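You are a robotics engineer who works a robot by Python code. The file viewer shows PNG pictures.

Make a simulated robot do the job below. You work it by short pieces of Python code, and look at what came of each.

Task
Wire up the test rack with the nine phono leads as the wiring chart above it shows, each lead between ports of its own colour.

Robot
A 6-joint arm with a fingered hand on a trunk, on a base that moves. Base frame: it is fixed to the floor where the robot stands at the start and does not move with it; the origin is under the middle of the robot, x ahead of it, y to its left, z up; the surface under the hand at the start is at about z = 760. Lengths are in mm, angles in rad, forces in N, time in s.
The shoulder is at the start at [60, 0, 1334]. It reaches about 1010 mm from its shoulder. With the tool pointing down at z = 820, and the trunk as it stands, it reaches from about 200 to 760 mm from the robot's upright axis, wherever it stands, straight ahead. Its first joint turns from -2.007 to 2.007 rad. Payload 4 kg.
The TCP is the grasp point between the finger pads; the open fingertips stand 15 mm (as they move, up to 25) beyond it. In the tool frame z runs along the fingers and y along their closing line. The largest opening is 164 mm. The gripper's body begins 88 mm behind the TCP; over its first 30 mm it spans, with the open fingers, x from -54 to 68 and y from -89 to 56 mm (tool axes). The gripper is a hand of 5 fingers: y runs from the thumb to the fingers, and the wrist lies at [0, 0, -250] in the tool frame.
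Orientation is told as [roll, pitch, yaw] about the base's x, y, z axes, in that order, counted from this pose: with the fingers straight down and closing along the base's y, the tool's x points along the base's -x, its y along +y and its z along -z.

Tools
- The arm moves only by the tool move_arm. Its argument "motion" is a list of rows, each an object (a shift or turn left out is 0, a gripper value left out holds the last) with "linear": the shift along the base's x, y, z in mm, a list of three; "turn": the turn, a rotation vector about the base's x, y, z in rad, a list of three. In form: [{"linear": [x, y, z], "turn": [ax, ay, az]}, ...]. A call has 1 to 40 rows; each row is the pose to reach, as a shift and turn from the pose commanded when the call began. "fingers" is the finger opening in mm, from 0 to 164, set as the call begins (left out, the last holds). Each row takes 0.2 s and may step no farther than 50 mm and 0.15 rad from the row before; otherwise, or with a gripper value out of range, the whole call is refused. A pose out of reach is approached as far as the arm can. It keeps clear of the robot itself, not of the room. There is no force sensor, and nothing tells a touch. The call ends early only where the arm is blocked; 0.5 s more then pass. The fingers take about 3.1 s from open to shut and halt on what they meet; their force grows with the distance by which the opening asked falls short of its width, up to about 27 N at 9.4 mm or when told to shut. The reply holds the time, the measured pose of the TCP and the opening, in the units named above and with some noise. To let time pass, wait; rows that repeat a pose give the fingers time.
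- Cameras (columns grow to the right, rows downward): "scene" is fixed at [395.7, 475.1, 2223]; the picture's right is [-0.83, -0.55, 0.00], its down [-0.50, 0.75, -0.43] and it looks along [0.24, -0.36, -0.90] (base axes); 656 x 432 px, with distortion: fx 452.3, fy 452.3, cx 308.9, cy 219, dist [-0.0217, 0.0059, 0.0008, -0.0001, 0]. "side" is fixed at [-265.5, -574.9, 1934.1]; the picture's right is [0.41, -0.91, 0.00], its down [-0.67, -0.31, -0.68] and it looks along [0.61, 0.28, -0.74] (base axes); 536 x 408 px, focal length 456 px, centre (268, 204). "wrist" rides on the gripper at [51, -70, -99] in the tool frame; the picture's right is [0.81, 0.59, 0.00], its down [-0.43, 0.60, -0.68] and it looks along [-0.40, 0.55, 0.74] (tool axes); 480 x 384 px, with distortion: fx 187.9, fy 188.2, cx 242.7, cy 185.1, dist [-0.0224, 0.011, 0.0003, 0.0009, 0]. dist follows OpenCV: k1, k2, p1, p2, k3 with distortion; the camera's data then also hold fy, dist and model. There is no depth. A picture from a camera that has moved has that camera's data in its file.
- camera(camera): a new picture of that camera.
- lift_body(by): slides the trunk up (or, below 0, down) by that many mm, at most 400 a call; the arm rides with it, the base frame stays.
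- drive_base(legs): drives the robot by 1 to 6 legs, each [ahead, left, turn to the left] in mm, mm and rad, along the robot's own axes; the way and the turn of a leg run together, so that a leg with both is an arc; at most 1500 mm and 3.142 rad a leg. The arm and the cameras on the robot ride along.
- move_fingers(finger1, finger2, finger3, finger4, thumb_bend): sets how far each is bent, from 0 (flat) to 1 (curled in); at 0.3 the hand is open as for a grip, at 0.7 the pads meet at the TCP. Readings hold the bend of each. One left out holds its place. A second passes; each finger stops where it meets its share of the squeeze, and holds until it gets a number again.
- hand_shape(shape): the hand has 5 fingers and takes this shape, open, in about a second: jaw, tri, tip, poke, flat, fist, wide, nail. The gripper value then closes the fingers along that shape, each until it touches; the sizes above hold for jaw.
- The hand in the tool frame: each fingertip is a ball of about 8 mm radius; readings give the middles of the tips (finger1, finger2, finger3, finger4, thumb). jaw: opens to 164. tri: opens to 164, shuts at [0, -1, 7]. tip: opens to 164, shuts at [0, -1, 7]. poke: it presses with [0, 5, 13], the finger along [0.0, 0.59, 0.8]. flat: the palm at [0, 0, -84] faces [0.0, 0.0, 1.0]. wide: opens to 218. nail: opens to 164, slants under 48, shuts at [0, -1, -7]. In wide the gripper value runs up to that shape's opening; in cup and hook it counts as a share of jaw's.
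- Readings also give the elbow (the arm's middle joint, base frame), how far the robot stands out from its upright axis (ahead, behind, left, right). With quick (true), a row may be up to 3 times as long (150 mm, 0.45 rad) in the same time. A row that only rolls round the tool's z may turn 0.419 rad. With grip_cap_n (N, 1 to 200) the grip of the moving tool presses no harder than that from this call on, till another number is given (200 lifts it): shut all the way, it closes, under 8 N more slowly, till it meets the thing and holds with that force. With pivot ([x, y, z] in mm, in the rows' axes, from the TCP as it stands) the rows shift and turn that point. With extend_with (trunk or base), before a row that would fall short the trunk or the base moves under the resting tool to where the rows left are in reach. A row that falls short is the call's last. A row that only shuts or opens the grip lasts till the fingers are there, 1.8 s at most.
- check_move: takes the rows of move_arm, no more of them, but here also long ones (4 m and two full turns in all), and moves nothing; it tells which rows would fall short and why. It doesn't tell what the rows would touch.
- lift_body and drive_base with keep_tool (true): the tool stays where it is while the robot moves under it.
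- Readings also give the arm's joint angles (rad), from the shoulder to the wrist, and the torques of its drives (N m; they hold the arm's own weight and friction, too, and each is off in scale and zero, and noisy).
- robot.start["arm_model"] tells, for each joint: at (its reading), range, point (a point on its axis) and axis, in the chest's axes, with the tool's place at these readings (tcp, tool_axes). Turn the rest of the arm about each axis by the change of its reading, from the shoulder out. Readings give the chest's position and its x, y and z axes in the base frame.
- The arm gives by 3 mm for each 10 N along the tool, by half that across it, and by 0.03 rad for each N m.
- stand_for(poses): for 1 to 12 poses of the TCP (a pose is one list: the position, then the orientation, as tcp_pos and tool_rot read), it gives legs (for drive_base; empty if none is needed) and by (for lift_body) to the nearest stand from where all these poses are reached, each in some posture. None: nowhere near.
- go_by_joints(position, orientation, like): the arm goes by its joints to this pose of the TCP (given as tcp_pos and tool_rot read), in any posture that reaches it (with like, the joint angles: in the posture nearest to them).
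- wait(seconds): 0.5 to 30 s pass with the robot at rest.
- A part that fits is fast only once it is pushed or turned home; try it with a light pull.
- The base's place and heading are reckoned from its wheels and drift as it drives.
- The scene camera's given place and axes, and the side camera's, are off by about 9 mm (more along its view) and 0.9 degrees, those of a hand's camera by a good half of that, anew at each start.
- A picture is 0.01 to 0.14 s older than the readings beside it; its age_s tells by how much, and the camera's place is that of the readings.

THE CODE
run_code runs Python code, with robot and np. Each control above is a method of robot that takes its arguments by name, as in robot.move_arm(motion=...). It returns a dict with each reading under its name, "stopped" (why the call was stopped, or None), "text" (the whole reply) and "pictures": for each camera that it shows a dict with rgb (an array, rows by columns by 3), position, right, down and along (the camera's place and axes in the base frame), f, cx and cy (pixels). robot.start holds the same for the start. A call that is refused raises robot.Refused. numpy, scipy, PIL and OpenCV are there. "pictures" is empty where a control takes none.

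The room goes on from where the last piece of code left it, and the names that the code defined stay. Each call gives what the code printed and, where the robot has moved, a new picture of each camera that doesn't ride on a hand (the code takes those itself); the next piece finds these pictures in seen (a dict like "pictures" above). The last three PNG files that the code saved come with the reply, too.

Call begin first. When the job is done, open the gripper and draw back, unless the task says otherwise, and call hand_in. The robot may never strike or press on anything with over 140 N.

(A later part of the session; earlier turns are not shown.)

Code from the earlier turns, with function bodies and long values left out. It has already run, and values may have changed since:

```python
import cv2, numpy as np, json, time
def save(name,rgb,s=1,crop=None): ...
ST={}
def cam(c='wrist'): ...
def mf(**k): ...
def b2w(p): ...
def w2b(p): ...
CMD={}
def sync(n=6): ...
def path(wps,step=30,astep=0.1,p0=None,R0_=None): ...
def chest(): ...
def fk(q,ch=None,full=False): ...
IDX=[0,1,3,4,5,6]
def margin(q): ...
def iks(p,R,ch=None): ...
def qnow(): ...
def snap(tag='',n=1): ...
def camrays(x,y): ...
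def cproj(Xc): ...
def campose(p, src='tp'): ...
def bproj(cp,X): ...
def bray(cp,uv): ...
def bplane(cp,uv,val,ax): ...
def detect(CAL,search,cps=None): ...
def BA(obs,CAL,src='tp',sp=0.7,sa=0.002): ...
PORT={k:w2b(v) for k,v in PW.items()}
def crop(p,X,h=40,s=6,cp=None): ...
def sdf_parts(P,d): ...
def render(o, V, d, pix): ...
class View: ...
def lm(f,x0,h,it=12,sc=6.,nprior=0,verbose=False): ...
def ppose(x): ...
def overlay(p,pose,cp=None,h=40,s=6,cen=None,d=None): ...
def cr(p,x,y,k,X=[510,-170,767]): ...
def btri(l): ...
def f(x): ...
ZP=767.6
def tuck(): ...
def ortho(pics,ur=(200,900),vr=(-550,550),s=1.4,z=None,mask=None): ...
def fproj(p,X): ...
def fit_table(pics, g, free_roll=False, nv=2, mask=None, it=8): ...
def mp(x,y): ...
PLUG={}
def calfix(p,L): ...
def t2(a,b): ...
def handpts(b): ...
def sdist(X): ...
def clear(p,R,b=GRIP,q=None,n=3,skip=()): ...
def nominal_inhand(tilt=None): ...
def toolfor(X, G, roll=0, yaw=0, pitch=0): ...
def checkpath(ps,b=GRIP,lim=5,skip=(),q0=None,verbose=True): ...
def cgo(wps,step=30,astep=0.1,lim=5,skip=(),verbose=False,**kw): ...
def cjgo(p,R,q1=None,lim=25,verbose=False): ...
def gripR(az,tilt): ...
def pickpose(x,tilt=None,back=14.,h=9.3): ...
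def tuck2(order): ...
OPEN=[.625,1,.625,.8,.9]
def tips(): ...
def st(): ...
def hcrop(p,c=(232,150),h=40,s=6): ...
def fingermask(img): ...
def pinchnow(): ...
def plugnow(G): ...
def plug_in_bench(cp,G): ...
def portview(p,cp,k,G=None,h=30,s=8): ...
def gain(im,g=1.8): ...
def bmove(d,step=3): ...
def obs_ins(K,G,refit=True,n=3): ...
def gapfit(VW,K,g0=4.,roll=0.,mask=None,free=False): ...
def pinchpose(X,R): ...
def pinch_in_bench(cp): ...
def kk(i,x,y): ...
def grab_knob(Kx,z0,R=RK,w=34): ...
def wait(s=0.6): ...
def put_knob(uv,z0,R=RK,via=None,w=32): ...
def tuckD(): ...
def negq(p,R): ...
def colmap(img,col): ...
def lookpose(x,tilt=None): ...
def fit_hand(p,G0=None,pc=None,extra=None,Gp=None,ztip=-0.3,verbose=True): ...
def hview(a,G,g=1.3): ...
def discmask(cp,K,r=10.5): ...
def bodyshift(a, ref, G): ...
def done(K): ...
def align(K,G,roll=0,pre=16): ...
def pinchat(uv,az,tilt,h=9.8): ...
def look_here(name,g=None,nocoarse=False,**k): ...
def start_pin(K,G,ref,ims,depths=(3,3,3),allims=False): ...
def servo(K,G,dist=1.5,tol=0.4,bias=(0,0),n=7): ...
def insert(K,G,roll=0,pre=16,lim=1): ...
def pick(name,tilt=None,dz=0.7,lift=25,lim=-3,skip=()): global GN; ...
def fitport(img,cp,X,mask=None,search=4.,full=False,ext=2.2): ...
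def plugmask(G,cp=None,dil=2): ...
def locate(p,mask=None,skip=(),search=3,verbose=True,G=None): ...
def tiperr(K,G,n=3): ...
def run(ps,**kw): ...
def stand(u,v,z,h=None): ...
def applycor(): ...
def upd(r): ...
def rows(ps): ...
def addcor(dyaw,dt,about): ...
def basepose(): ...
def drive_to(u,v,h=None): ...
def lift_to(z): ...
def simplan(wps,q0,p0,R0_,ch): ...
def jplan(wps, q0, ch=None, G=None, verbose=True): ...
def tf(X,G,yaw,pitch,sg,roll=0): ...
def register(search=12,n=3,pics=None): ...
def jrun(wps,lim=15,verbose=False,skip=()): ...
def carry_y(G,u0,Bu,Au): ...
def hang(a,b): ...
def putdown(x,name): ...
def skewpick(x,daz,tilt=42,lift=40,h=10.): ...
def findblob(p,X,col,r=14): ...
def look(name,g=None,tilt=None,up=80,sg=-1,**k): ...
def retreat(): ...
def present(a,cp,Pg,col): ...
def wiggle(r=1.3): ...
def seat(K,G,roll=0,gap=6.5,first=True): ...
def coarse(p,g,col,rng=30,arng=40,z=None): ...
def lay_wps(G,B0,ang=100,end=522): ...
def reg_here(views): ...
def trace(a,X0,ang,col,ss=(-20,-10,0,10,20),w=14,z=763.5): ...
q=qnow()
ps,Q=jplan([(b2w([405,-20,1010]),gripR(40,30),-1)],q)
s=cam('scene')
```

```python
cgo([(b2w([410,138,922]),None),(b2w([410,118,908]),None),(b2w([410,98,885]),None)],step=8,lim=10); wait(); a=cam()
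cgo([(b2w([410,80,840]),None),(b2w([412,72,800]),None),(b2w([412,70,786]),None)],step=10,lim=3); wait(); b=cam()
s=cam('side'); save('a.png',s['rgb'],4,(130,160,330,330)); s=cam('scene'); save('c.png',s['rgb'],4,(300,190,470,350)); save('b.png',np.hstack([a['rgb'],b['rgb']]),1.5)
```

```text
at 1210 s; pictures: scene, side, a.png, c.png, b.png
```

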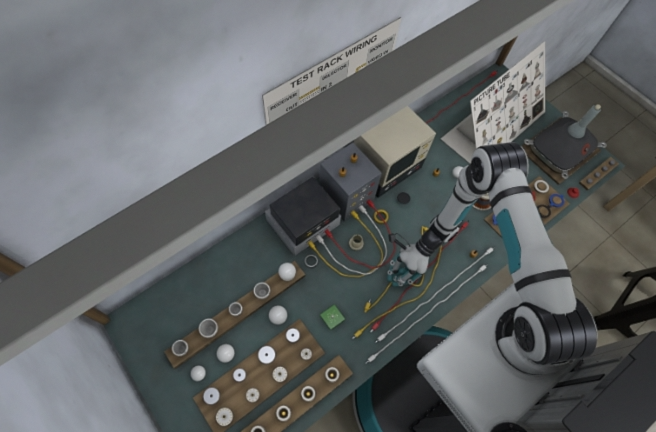

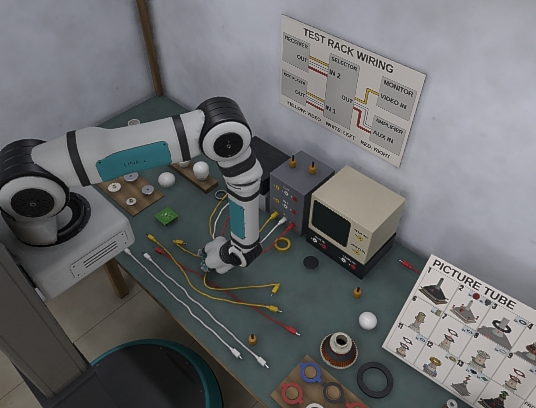

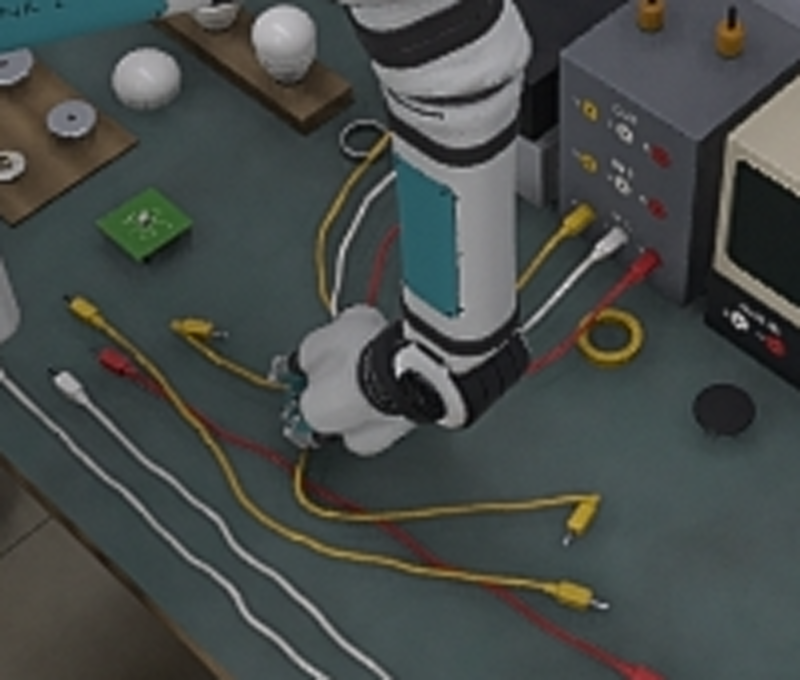

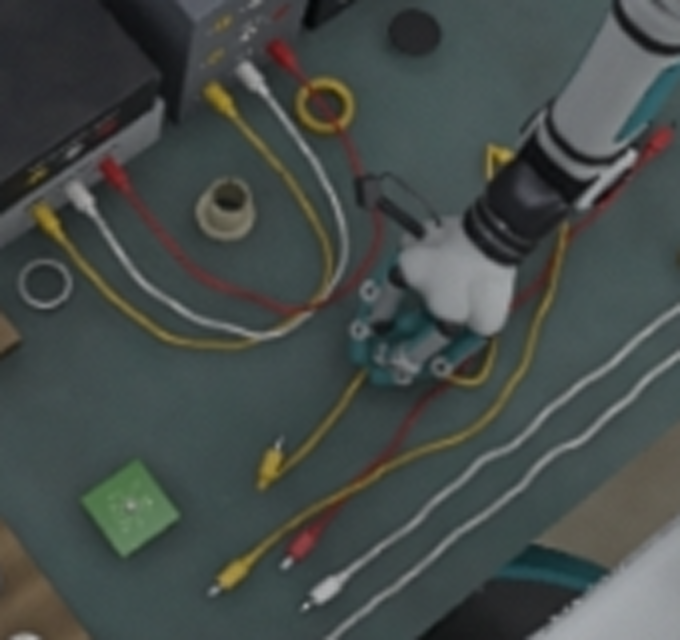

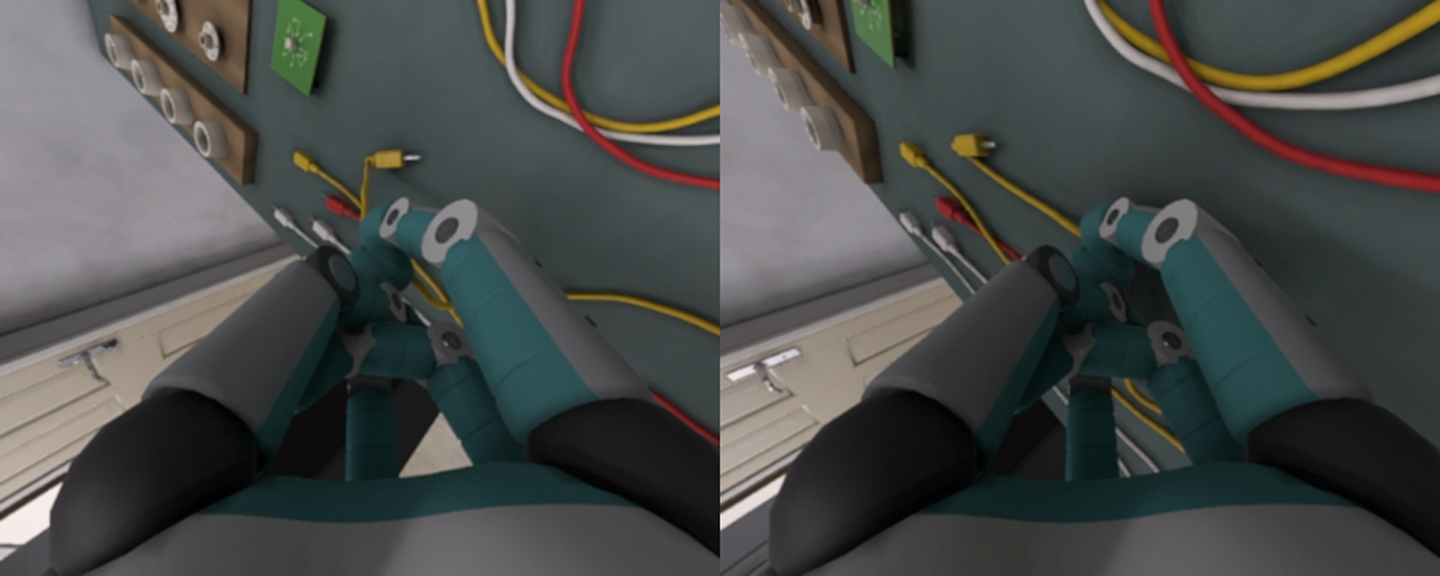

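```python
mf(finger1=.66,finger3=.66); mf(finger1=.63,finger3=.63)
cgo([(CMD['p']+[0,0,30],None)],step=10,lim=3); cgo([(CMD['p']+[0,0,80],None)],lim=10); a=cam()
lift_to(1333)
jrun([(b2w([420,-60,900]),gripR(20,35),-1)],lim=15); wait(); b=snap('m',3)
m=ortho([cam('side')],ur=(221,720),vr=(-349,400),s=1.2); save('a.png',m)
m=ortho([b],ur=(381,560),vr=(-249,-50),s=4,z=ZP); save('c.png',m); save('b.png',b['rgb'],1.5)
```

```text
at 1219 s; pictures: scene, side, a.png, c.png, b.png
```

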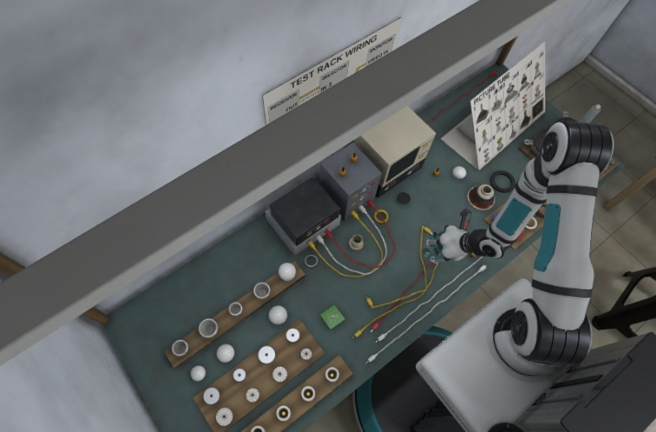

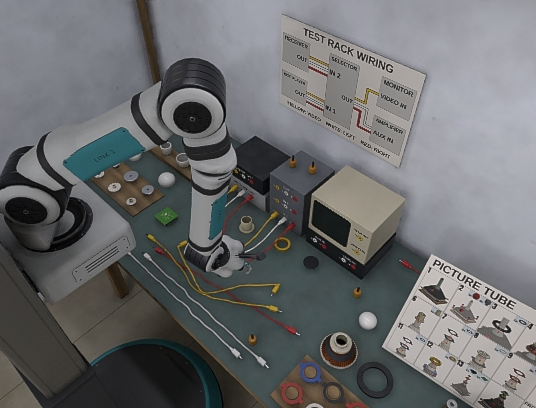

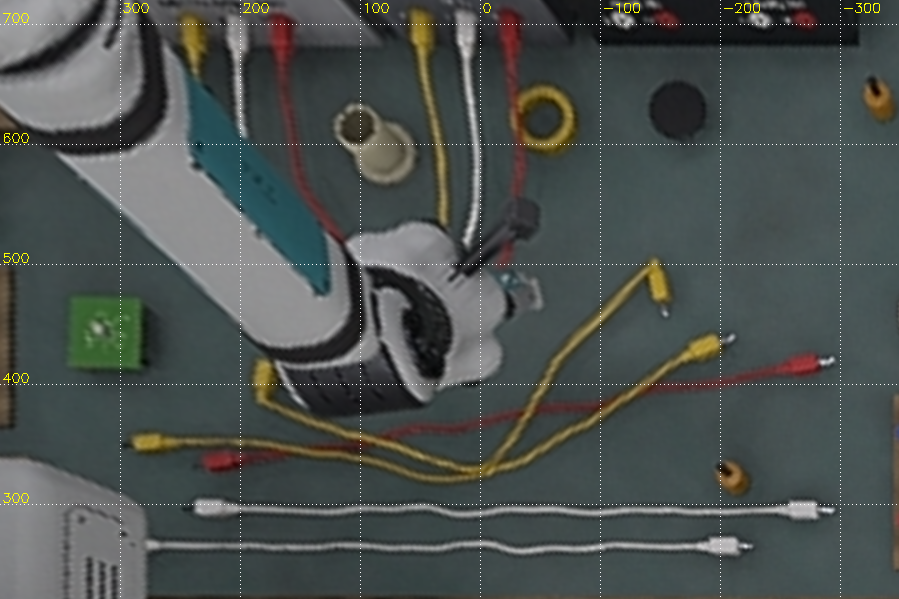

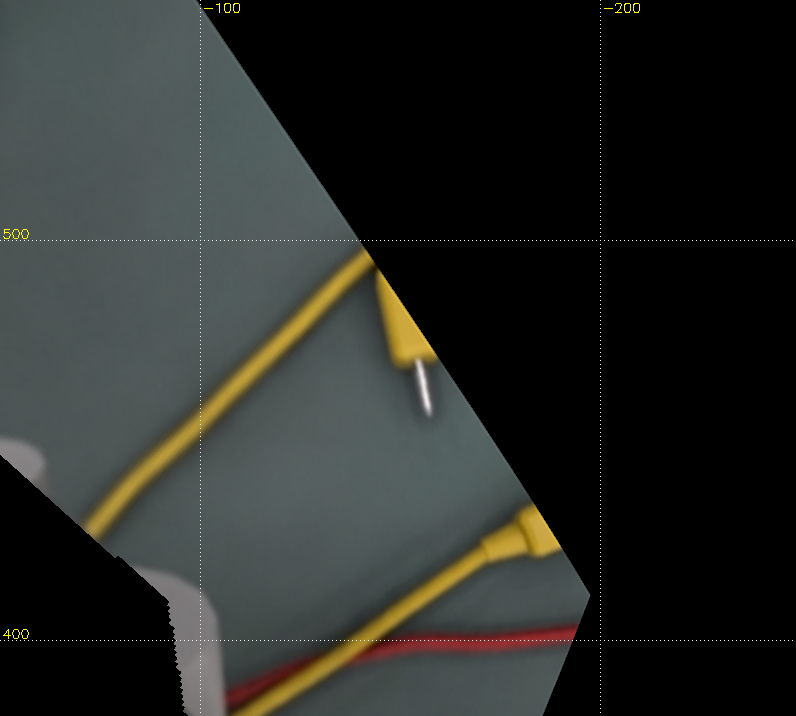

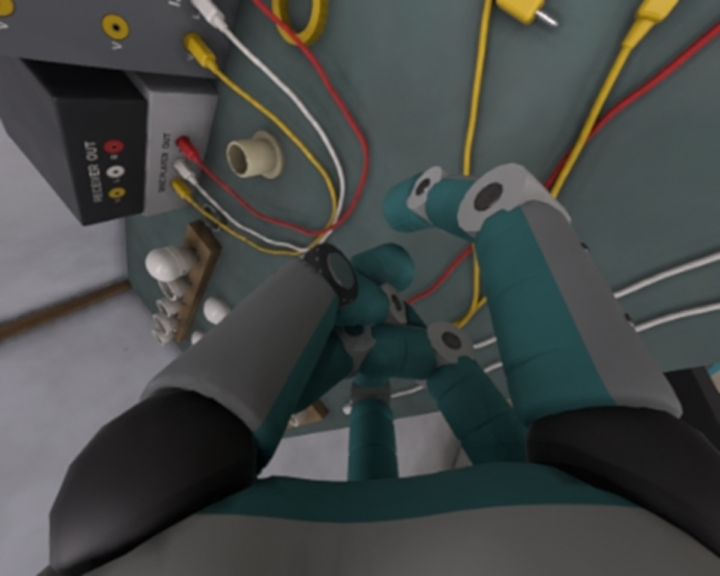

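```python
PLUG['y3b']=np.array([481,-151,np.radians(-168)]); PLUG['y3a']=np.array([405,180,0.])
p,R=lookpose(np.array([481,-151,np.radians(12)])); jrun([(p+[0,0,50],R,-1)],lim=15); cgo([(p,R)],lim=10); wait()
im=look_here('y3b',rng=12,arng=15); save('a.png',im)
x=PLUG['y3b']; e=np.array([np.cos(x[2]),np.sin(x[2])]); az=np.degrees(x[2])+180
c=x[:2]+4*e; p,R=pinchat(c,az,35,h=9.6); print(clear(p,R,OPEN))
piv=x[:2]-18*e
W=[]
for d in (0,25,50,75):
    a=x[2]+np.radians(d); W.append(pinchat(piv+22*np.array([np.cos(a),np.sin(a)]),az+d,35,h=13))
    print(d,[(q[IDX].round(2).tolist(),round(margin(q),2)) for q in iks(*W[-1])])
```

```text
y3b [ 480.643 -152.738   -2.93 ] -167.9 was [ 481.    -151.      -2.932] 6.7 4
[(0.3, 'table', 17), (61.4, 'knob3', 92), (101.8, 'coil', 118)]
0 [([0.79, 1.3, 1.89, -0.97, -0.63, -2.57], np.float64(0.43)), ([0.79, 1.3, 1.89, 2.18, 0.63, 0.57], np.float64(0.68))]
25 [([0.85, 1.32, 1.69, 1.46, 0.61, 0.85], np.float64(0.8)), ([0.85, 1.32, 1.69, -1.68, -0.61, -2.29], np.float64(0.71))]
50 [([0.83, 1.38, 1.45, 0.9, 0.76, 1.05], np.float64(0.65)), ([0.83, 1.38, 1.45, -2.25, -0.76, -2.09], np.float64(0.62))]
75 [([0.76, 1.47, 1.19, 0.55, 0.98, 1.06], np.float64(0.44)), ([0.76, 1.47, 1.19, -2.59, -0.98, -2.09], np.float64(0.27))]
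at 1223 s; pictures: scene, side, a.png
```

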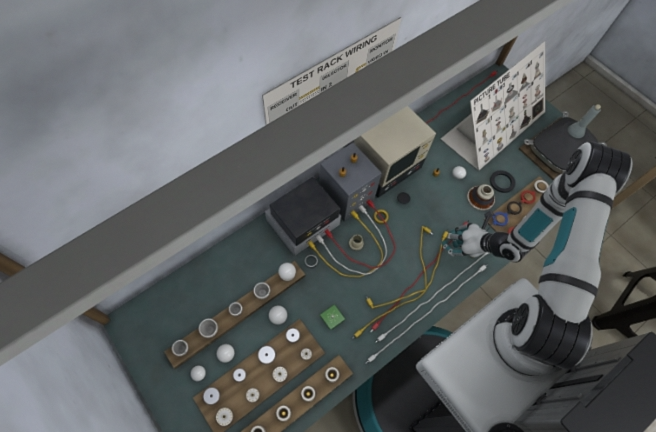

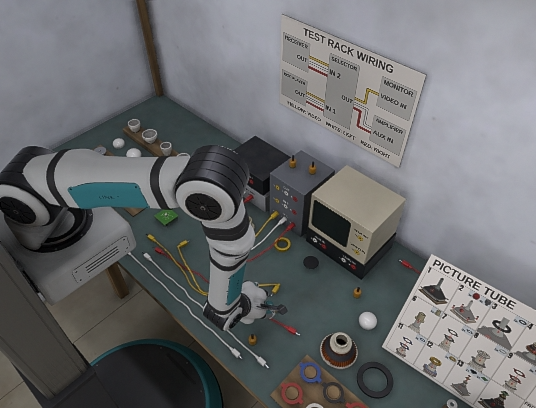

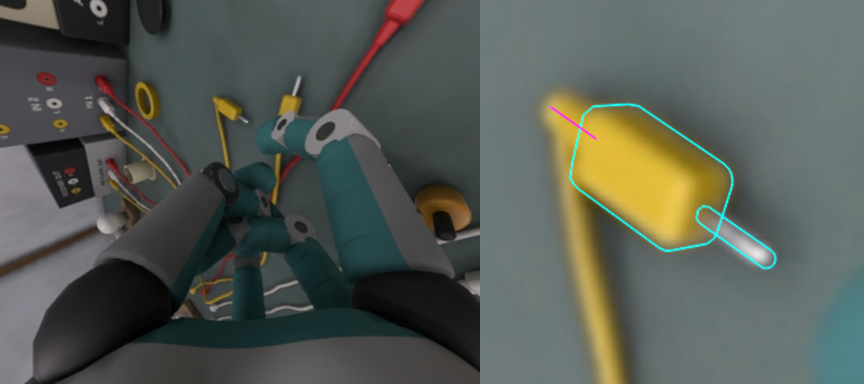

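```python
p=p+b2w([.5,.7,0]); mf(finger1=.635,finger3=.635)
cgo([(p+[0,0,30],R)],lim=5); cgo([(p,R)],step=7,lim=-3); wait(); print(tips().round(1).tolist())
for b in (.66,.68,.72): mf(finger1=b,finger3=b)
st(); a=cam()
W=[]
for d in (0,20,40,60,82):
    an=x[2]+np.radians(d); W.append(pinchat(piv+[0,-d*.12]+22*np.array([np.cos(an),np.sin(an)]),az+d,35,h=14))
cgo(W,step=10,astep=.08,lim=1); bmove([0,0,-3.5]); wait()
mf(finger1=.66,finger3=.66); mf(finger1=.635,finger3=.635); b=cam(); cgo([(CMD['p']+[0,0,30],None)],step=8,lim=-2); cgo([(CMD['p']+[0,0,70],None)],lim=10)
mf(finger1=.63,finger3=.63)
an=x[2]+np.radians(82); PLUG['y3b']=np.r_[piv+[0,-10]+18*np.array([np.cos(an),np.sin(an)]),an]
jrun([(*pinchat([480,-130],0,42,h=130),-1)],lim=15)
im=look('y3b',rng=15,arng=24); save('a.png',im); save('b.png',np.hstack([a['rgb'],b['rgb']]))
```

```text
[[480.5, -174.0, 770.6], [471.4, -133.2, 771.4]]
bend [0.67, 1.0, 0.66, 0.82, 0.97] f1,f3 [8.8, -5.6, 8.9] [-9.2, 9.6, 9.2] err [ 0.8 -0.5  1.3] [-6. -0.  3.]
y3b [ 497.305 -172.373   -1.334] -76.4 was [ 499.529 -176.92    -1.499] 3.7 1
[(-0.2, 'table', 17), (61.9, 'disc', 45), (67.0, 'yring', 41)]
at 1256 s; pictures: scene, side, a.png, b.png
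```

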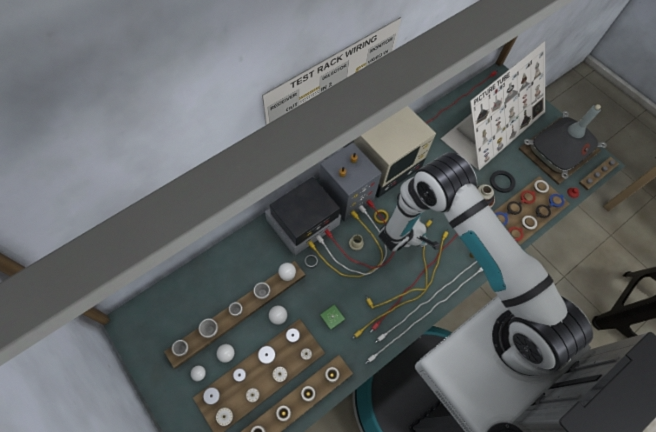

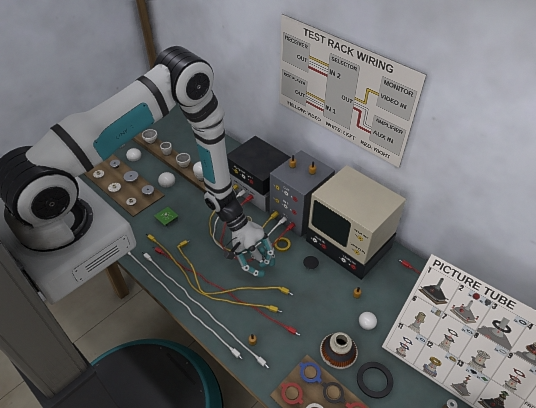

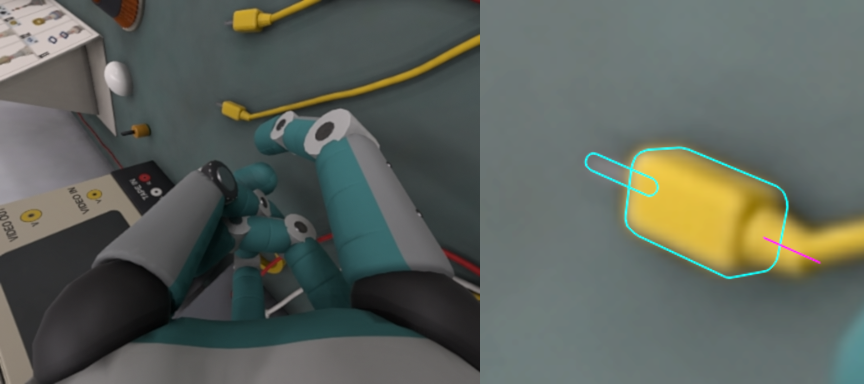

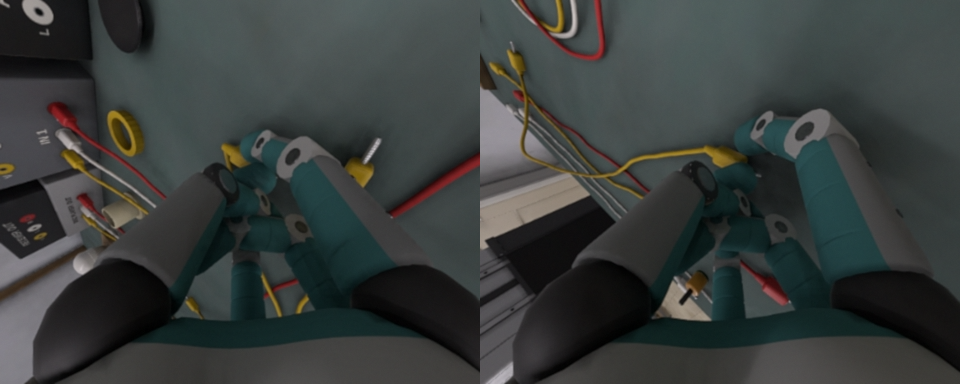

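```python
G,im=pick('y3b')
def held(G):
    F=np.array(ST['fingertips']); sep=np.linalg.norm(F[0]-F[2])
    if not 21.5<sep<28: raise RuntimeError('lost plug? sep %.1f'%sep)
K='i2V'
cgo([(CMD['p']+[0,0,70],None)],step=15)
jrun([tf([540,-90,905],G,-40,0,-1),tf([585,10,905],G,-5,0,-1),tf(PORT[K]+[-55,0,35],G,0,0,-1)],lim=8); wait(); held(G)
a=snap('x',2); save('b.png',a['rgb'],1.5); s=cam('side'); save('a.png',s['rgb'],4,(130,160,330,330))
```

```text
tips down [[475.5, -175.3, 770.6], [516.0, -164.7, 770.2]]
bend [0.68, 1.0, 0.67, 0.82, 0.97] f1,f3 [10.4, -4.9, 7.2] [-7.6, 9.0, 7.8] err [-0.7 -0.4  0.8] [-4.  9.  0.]
inhand: pinch at [-14.96   0.69   4.5 ] rpy [-5.8  0.7  0.4] tip [17.08 -0.88 -0.87] px [225.94 139.65] rms 4.9
at 1271 s; pictures: scene, side, c.png, b.png, a.png
```

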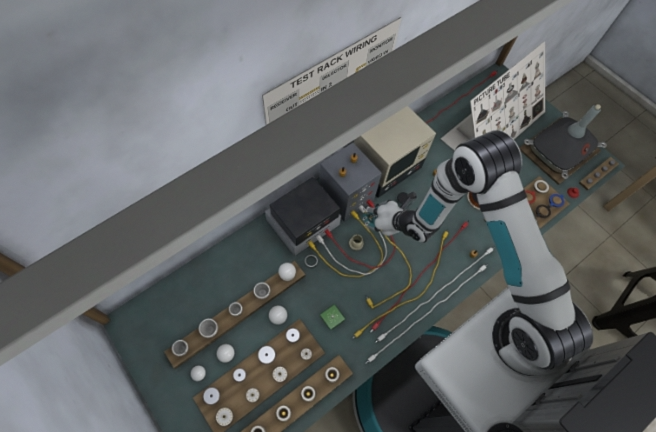

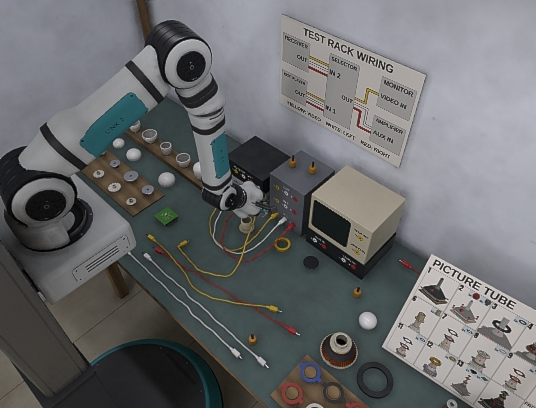

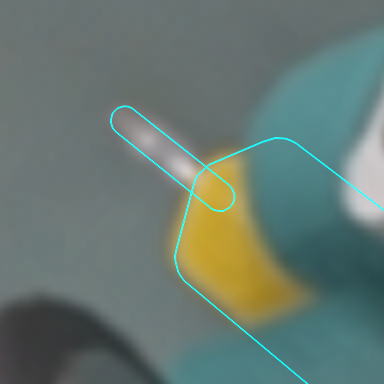

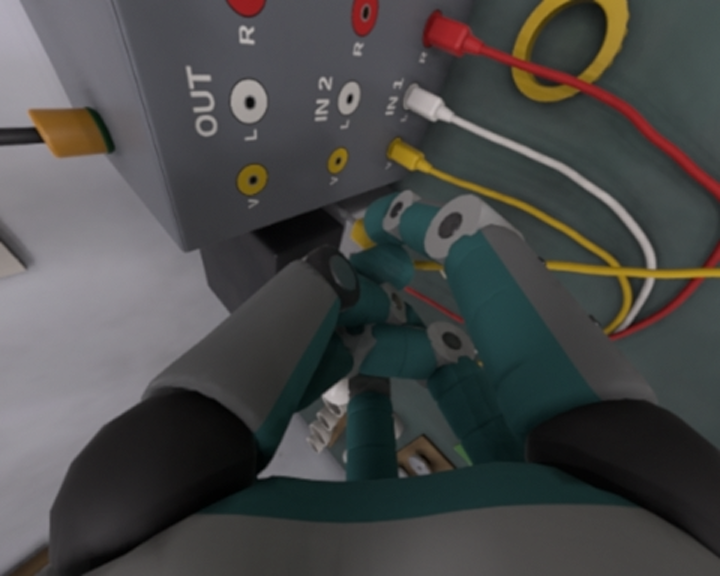

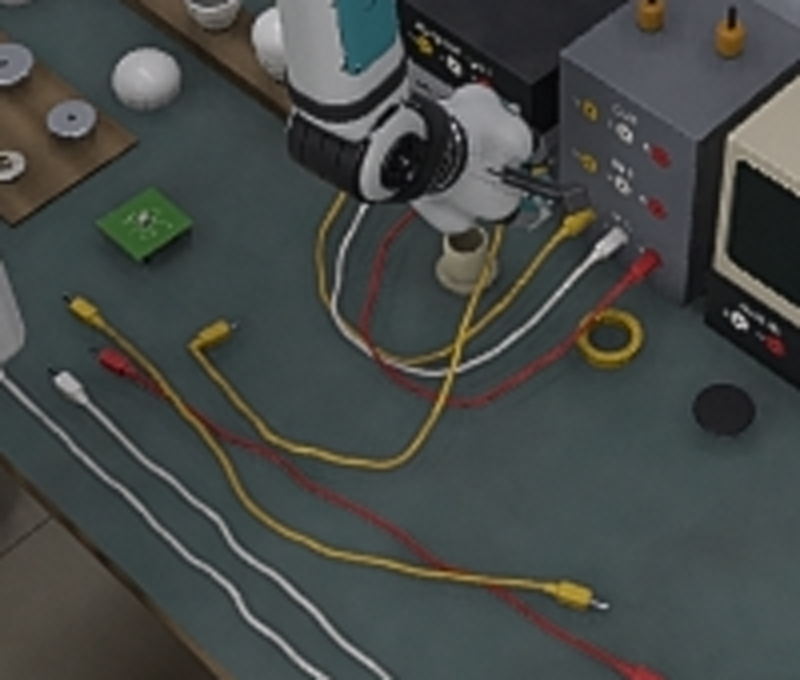

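```python
insert(K,G,0); save('b.png',cam()['rgb'],1.5)
```

```text
inhand: pinch at [-14.61   0.77   4.43] rpy [ 2.6 -0.3  0.6] tip [16.81 -0.23 -0.39] px [225.53 140.68] rms 7.4
servo 2 [-0.39 -0.26 -0.01]
tip [ 0.8 -0.   0.3] sh [-0.25 -0.5 ] dep 0.3 dT 0.1 | tip [ 2.4 -0.   0.5] sh [ 0.5  -0.25] dep 1.8 dT -0.9 | tip [ 4.5 -0.1  0.1] sh [1.  0.5] dep 3.4 dT -2.2
tip [ 7.  -0.4  0.7] sh [1.25 0.5 ] dep 5.7 dT 0.3 | tip [ 8.4 -0.2  0.7] sh [1.75 0.75] dep 6.5 dT -1.1
behind [-38.4  -0.2   1. ] | [-37.8  -0.5   0.3] F3 s14 | [-37.8  -1.2   0.4] F5 s16 | wig | [-30.9   0.4   5.1] F5 s17 | [-29.5   0.3   5.4] F7 s17 | [-28.6  -0.1   4.7] F8 s17
gap -0.87 roll 5.8 pitch -0.3 yaw -0.4 rms 3.7
at 1304 s; pictures: scene, side, a.png, b.png
```

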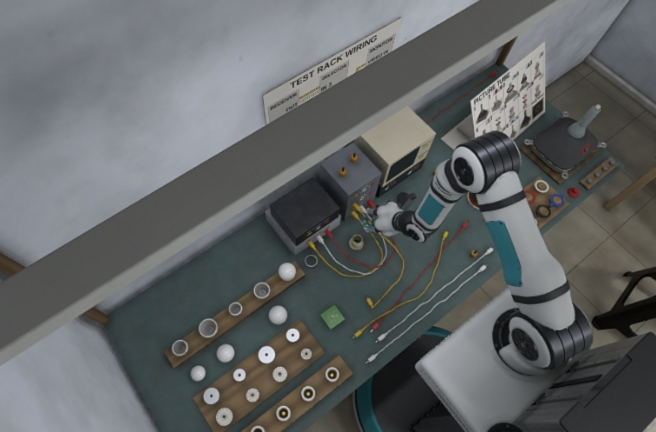

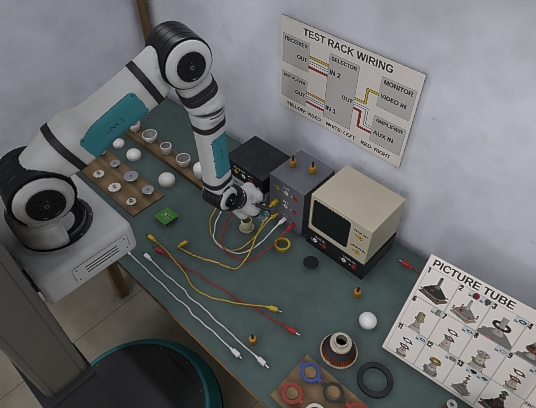

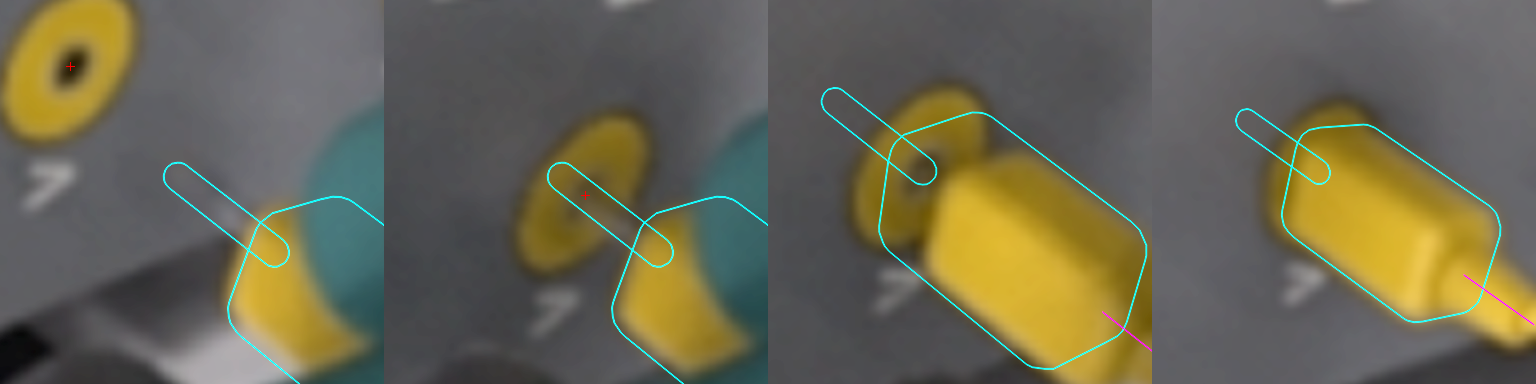

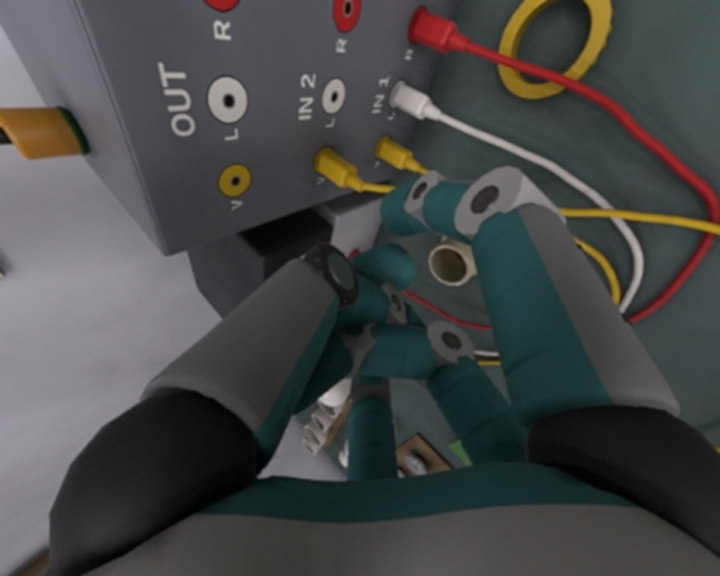

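```python
cgo([(CMD['p']+b2w([-20,0,60]),None)],lim=0)
s=cam('side'); uv=findblob(s,[405,180,ZP],'y',6); print(uv)
m=ortho([cam('scene')],ur=(301,560),vr=(1,300),s=3,z=ZP); save('b.png',m)
im=look('y3a',g=np.array([405,178,0.1]),rng=20,arng=40); save('a.png',im)
```

```text
[182. 244.]
Traceback (most recent call last):
  File "code112", line 4, in <module>
    im=look('y3a',g=np.array([405,178,0.1]),rng=20,arng=40); save('a.png',im)
  File "code79", line 5, in look
    p,R=lookpose(g,tilt); jrun([(p+[0,0,up],R,sg)],lim=15); cgo([(p,R)],lim=10); wait()
                          ~~~~^^^^^^^^^^^^^^^^^^^^^^^^^^^^
  File "code70", line 4, in jrun
    if w[0]<lim or m<0.04: raise RuntimeError('jrun %s %s'%(w,m))
                           ^^^^^^^^^^^^^^^^^^^^^^^^^^^^^^^^^^^^^^
RuntimeError: jrun (70.1, 'beam', 126) -0.06718601149122572
at 1305 s; pictures: scene, side, b.png
```

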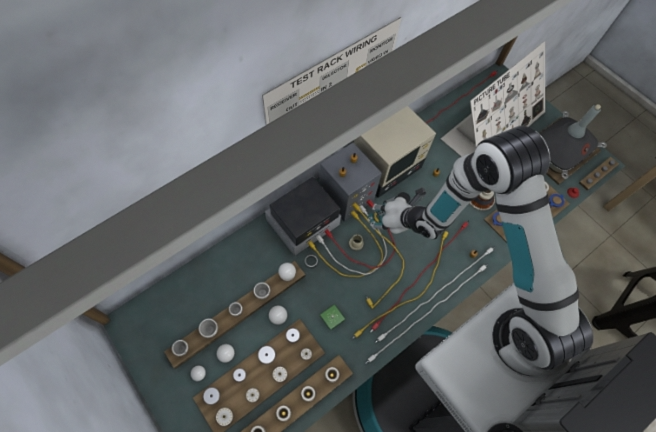

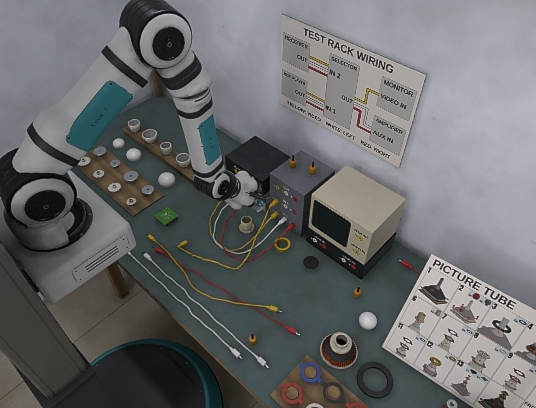

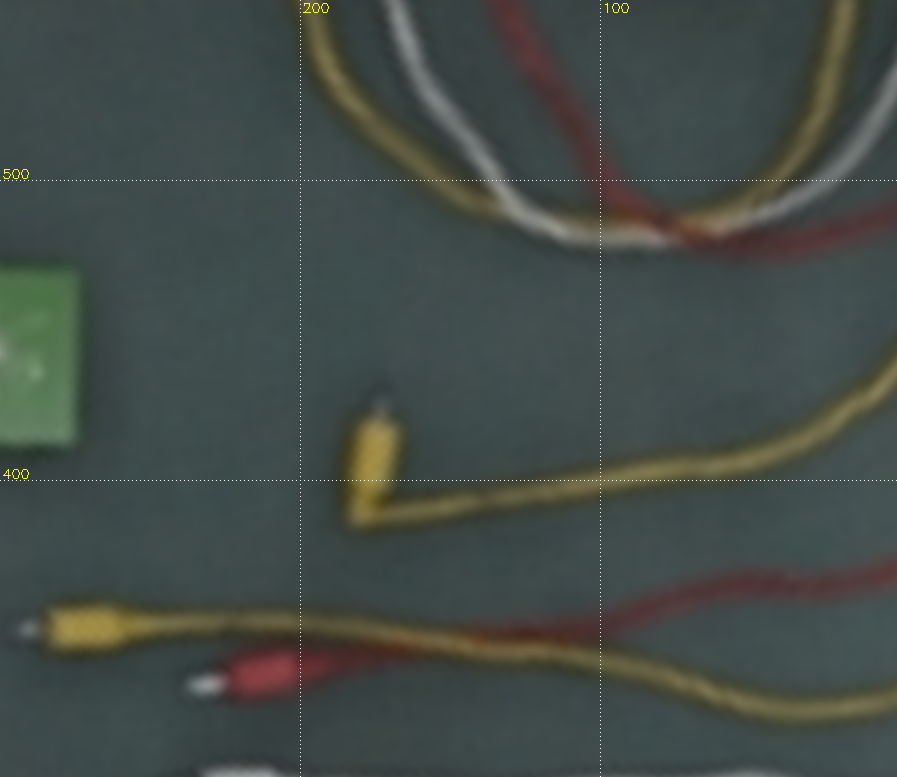

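```python
g=np.array([408,175,np.radians(-10)])
cp_,cR_=chest()
for dz in (0,40,80):
  for nm,(p,R) in (('look',lookpose(g)),('pick',pickpose(g))):
    for up in (0,40):
        s=[q for q in iks(p+[0,0,up],R,(cp_+[0,0,dz],cR_)) if q[5]<0]
        print(dz,nm,up,[(q[IDX].round(2).tolist(),round(margin(q),2),w2b(fk(q,(cp_+[0,0,dz],cR_),True)[2][3]).round()) for q in s])
```

```text
0 look 0 [([-0.96, 1.37, 2.36, 0.75, -1.1, -1.91], np.float64(0.21), array([ 283.,  373., 1367.]))]
0 look 40 [([-0.96, 1.25, 2.46, 0.75, -1.08, -1.93], np.float64(0.1), array([ 279.,  368., 1411.]))]
0 pick 0 [([-0.64, 1.45, 2.18, 0.57, -1.11, -2.13], np.float64(0.3), array([ 364.,  295., 1341.]))]
0 pick 40 [([-0.64, 1.33, 2.29, 0.57, -1.11, -2.13], np.float64(0.28), array([ 362.,  294., 1382.]))]
40 look 0 [([-0.96, 1.49, 2.25, 0.75, -1.1, -1.91], np.float64(0.32), array([ 284.,  374., 1366.]))]
40 look 40 [([-0.96, 1.37, 2.36, 0.75, -1.1, -1.91], np.float64(0.21), array([ 283.,  373., 1407.]))]
40 pick 0 [([-0.64, 1.56, 2.06, 0.57, -1.11, -2.13], np.float64(0.3), array([ 363.,  294., 1341.]))]
40 pick 40 [([-0.64, 1.45, 2.18, 0.57, -1.11, -2.13], np.float64(0.3), array([ 364.,  295., 1381.]))]
80 look 0 [([-0.96, 1.6, 2.13, 0.75, -1.09, -1.92], np.float64(0.32), array([ 282.,  372., 1368.]))]
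80 look 40 [([-0.96, 1.49, 2.25, 0.75, -1.1, -1.91], np.float64(0.32), array([ 284.,  374., 1406.]))]
80 pick 0 [([-0.64, 1.67, 1.94, 0.57, -1.1, -2.14], np.float64(0.32), array([ 358.,  291., 1343.]))]
80 pick 40 [([-0.64, 1.56, 2.06, 0.57, -1.11, -2.13], np.float64(0.3), array([ 363.,  294., 1381.]))]
at 1305 s; pictures: none, as the robot has not moved
```

```python
jrun([(*pinchat([500,110],0,42,h=170),-1)],lim=15)
im=look('y3a',g=g,up=25,rng=15,arng=24); save('a.png',im)
```

```text
y3a [402.796 175.699  -0.164] -9.4 was [408.    175.     -0.175] 8.7 4
[(-0.2, 'table', 17), (47.4, 'pcb', 43), (118.9, 'board3', 40)]
at 1310 s; pictures: scene, side, a.png
```

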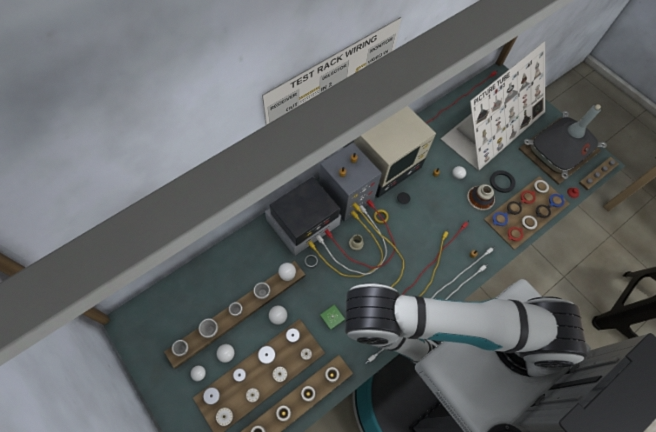

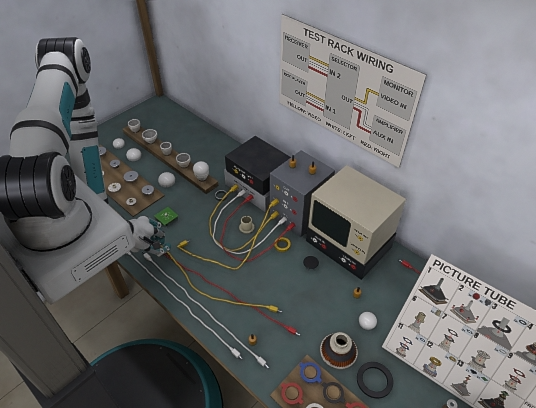

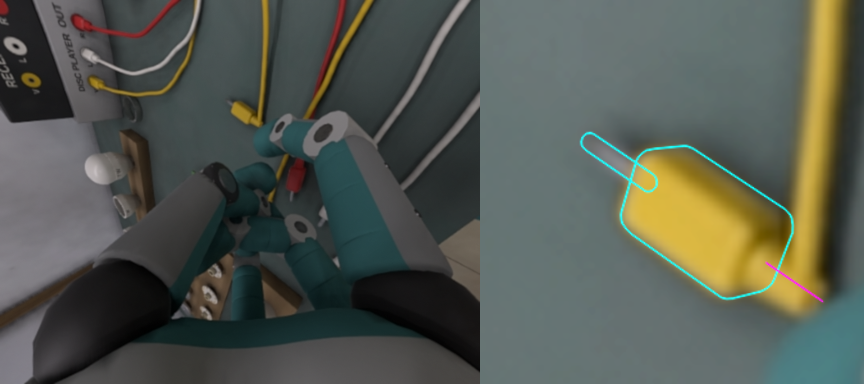

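```python
G,im=pick('y3a')
K='rV'
cgo([(CMD['p']+b2w([20,0,60]),None)],step=15)
jrun([tf([520,215,895],G,0,0,-1),tf(PORT[K]+[-55,0,35],G,0,0,-1)],lim=8); wait(); held(G)
a=snap('x',2); save('b.png',a['rgb'],1.5); s=cam('side'); save('a.png',s['rgb'],4,(130,160,330,330))
```

```text
!! off 14.785637733625078 0.028376637283833783 clock: 1312.7
tcp_pos: [449.8, 43.1, 805.1]
tool_rot: [-0.603, -0.396, 0.591]
gripper_width: 38.9
shape: fingers
bend: [0.63, 1.0, 0.63, 0.82, 0.95]
fingertips: [[21.8, -7.4, 7.7], [-15.3, -19.0, -60.9], [-13.2, 17.6, 6.4], [9.1, 2.9, -14.2], [0.1, 23.3, -32.7]]
joint angles: [-0.595, 1.346, 0.0, 2.244, 0.518, -1.077, -2.168]
joint torques: [-0.35, -18.61, 0.97, 2.43, 0.39, -0.6, -0.09]
elbow: [438.6, 154.2, 1377.9]
joints allow a turn about the tool's z of: [5.061, -0.698]
trunk travel left (down, up): [-862.0, 128.0]
robot x, y, heading: [43.4, 78.7, -0.33]
stands out: [438.0, 344.0, 308.0, 316.0]
chest position: [44.8, 80.6, 1336.1]
chest axes: [[0.9465, -0.3228, -0.0011], [0.3228, 0.9465, -0.0017], [0.0016, 0.0013, 1.0]]
Traceback (most recent call last):
  File "code115", line 1, in <module>
    G,im=pick('y3a')
         ~~~~^^^^^^^
  File "code62", line 7, in pick
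    cgo([(p+[0,0,22],R)],step=20,lim=4,skip=skip); cgo([(p+[0,0,dz],R)],step=7,lim=lim,skip=skip); wait(); print('tips down',tips().round(1).tolist())
    ~~~^^^^^^^^^^^^^^^^^^^^^^^^^^^^^^^^^^^^^^^^^^
  File "code24", line 12, in cgo
    if not run(ps,**kw): raise RuntimeError('move failed')
                         ^^^^^^^^^^^^^^^^^^^^^^^^^^^^^^^^^
RuntimeError: move failed
at 1313 s; pictures: scene, side
```

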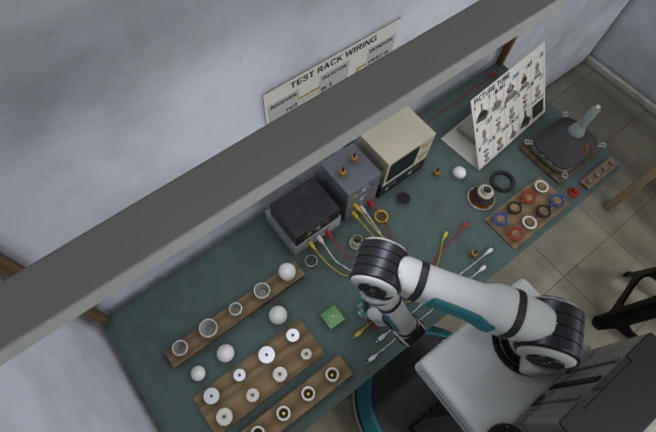

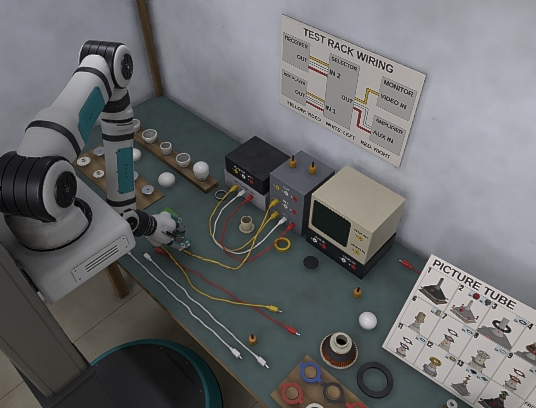

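```python
wait(); p,R=pickpose(PLUG['y3a']); print(w2b(np.array(ST['tcp_pos'])),w2b(p+[0,0,22]),ST['joint torques'],ST['chest position']); sync()
r=robot.check_move(motion=rows(path([(p+[0,0,22],R),(p,R)],20))); print(r['text'])
save('a.png',cam('side')['rgb'],4,(0,100,220,320)); save('b.png',cam()['rgb'],1.5)
```

```text
[414.184 179.703 805.35 ] [399.835 176.171 800.741] [-0.47, -18.27, 0.66, 2.43, 0.33, -0.69, -0.12] [np.float64(45.36693458893724), np.float64(77.00035099121128), np.float64(1336.3503358856865)]
every row is in reach
fingertips at the last pose, as now bent (base frame): [[424.0, 25.0, 768.0], [415.0, 56.0, 839.0], [445.0, 64.0, 769.0], [419.0, 46.0, 782.0], [409.0, 74.0, 789.0]]
at 1313 s; pictures: scene, side, a.png, b.png
```

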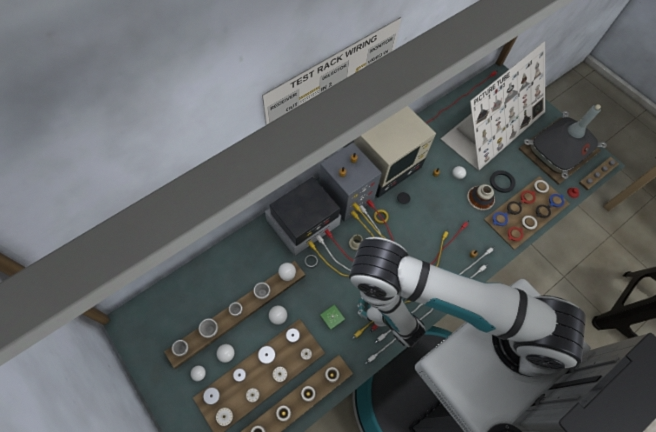

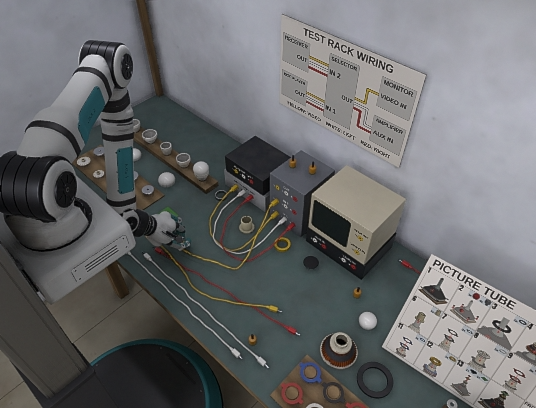

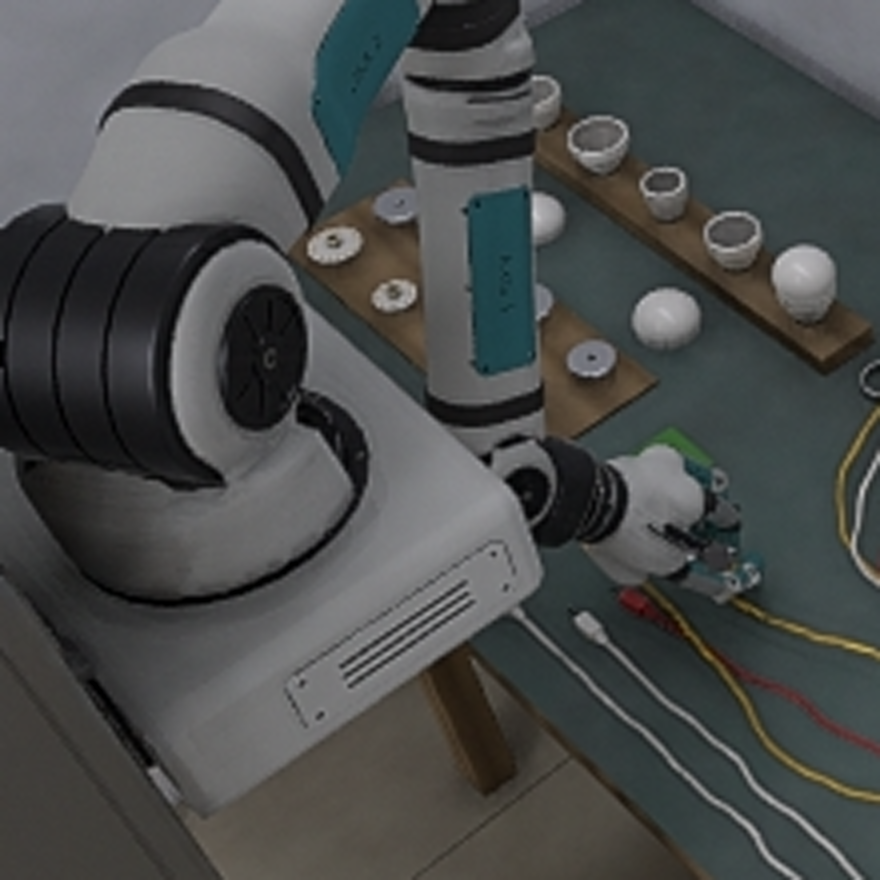

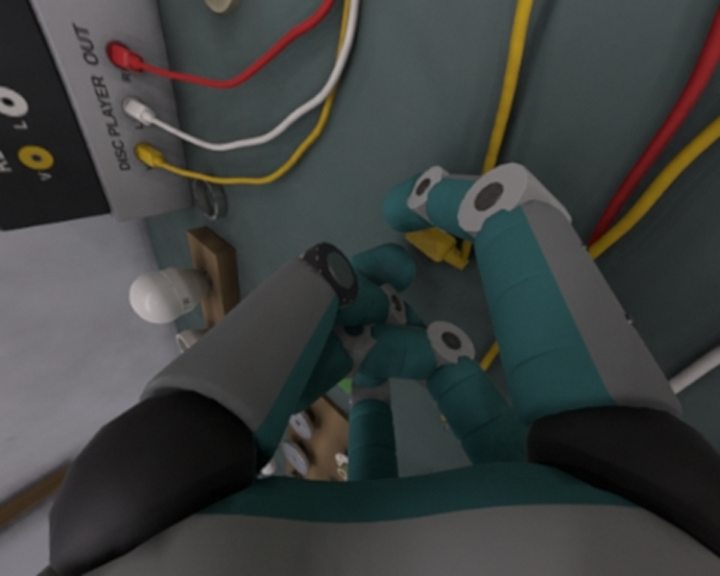

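```python
G,im=pick('y3a')
K='rV'
cgo([(CMD['p']+b2w([20,0,60]),None)],step=15)
jrun([tf([520,215,895],G,0,0,-1),tf(PORT[K]+[-55,0,35],G,0,0,-1)],lim=8); wait(); held(G); st()
a=snap('x',2); save('b.png',a['rgb'],1.5); s=cam('side'); save('a.png',s['rgb'],4,(130,160,330,330))
```

```text
tips down [[396.2, 156.3, 768.5], [402.4, 197.4, 769.7]]
bend [0.68, 1.0, 0.67, 0.82, 0.97] f1,f3 [9.8, -6.3, 7.3] [-9.0, 8.8, 8.4] err [-0.6  0.6  0.9] [ 3. -0. -2.]
inhand: pinch at [-14.93   0.17   4.87] rpy [-3.2 -0.  -0. ] tip [18.26 -0.06 -0.36] px [224.15 139.86] rms 4.5
bend [0.68, 1.0, 0.67, 0.82, 0.95] f1,f3 [9.8, -6.3, 7.3] [-8.1, 9.2, 8.8] err [ 0.1 -0.7 -1.1] [ 1. -1.  1.]
at 1325 s; pictures: scene, side, c.png, b.png, a.png
```

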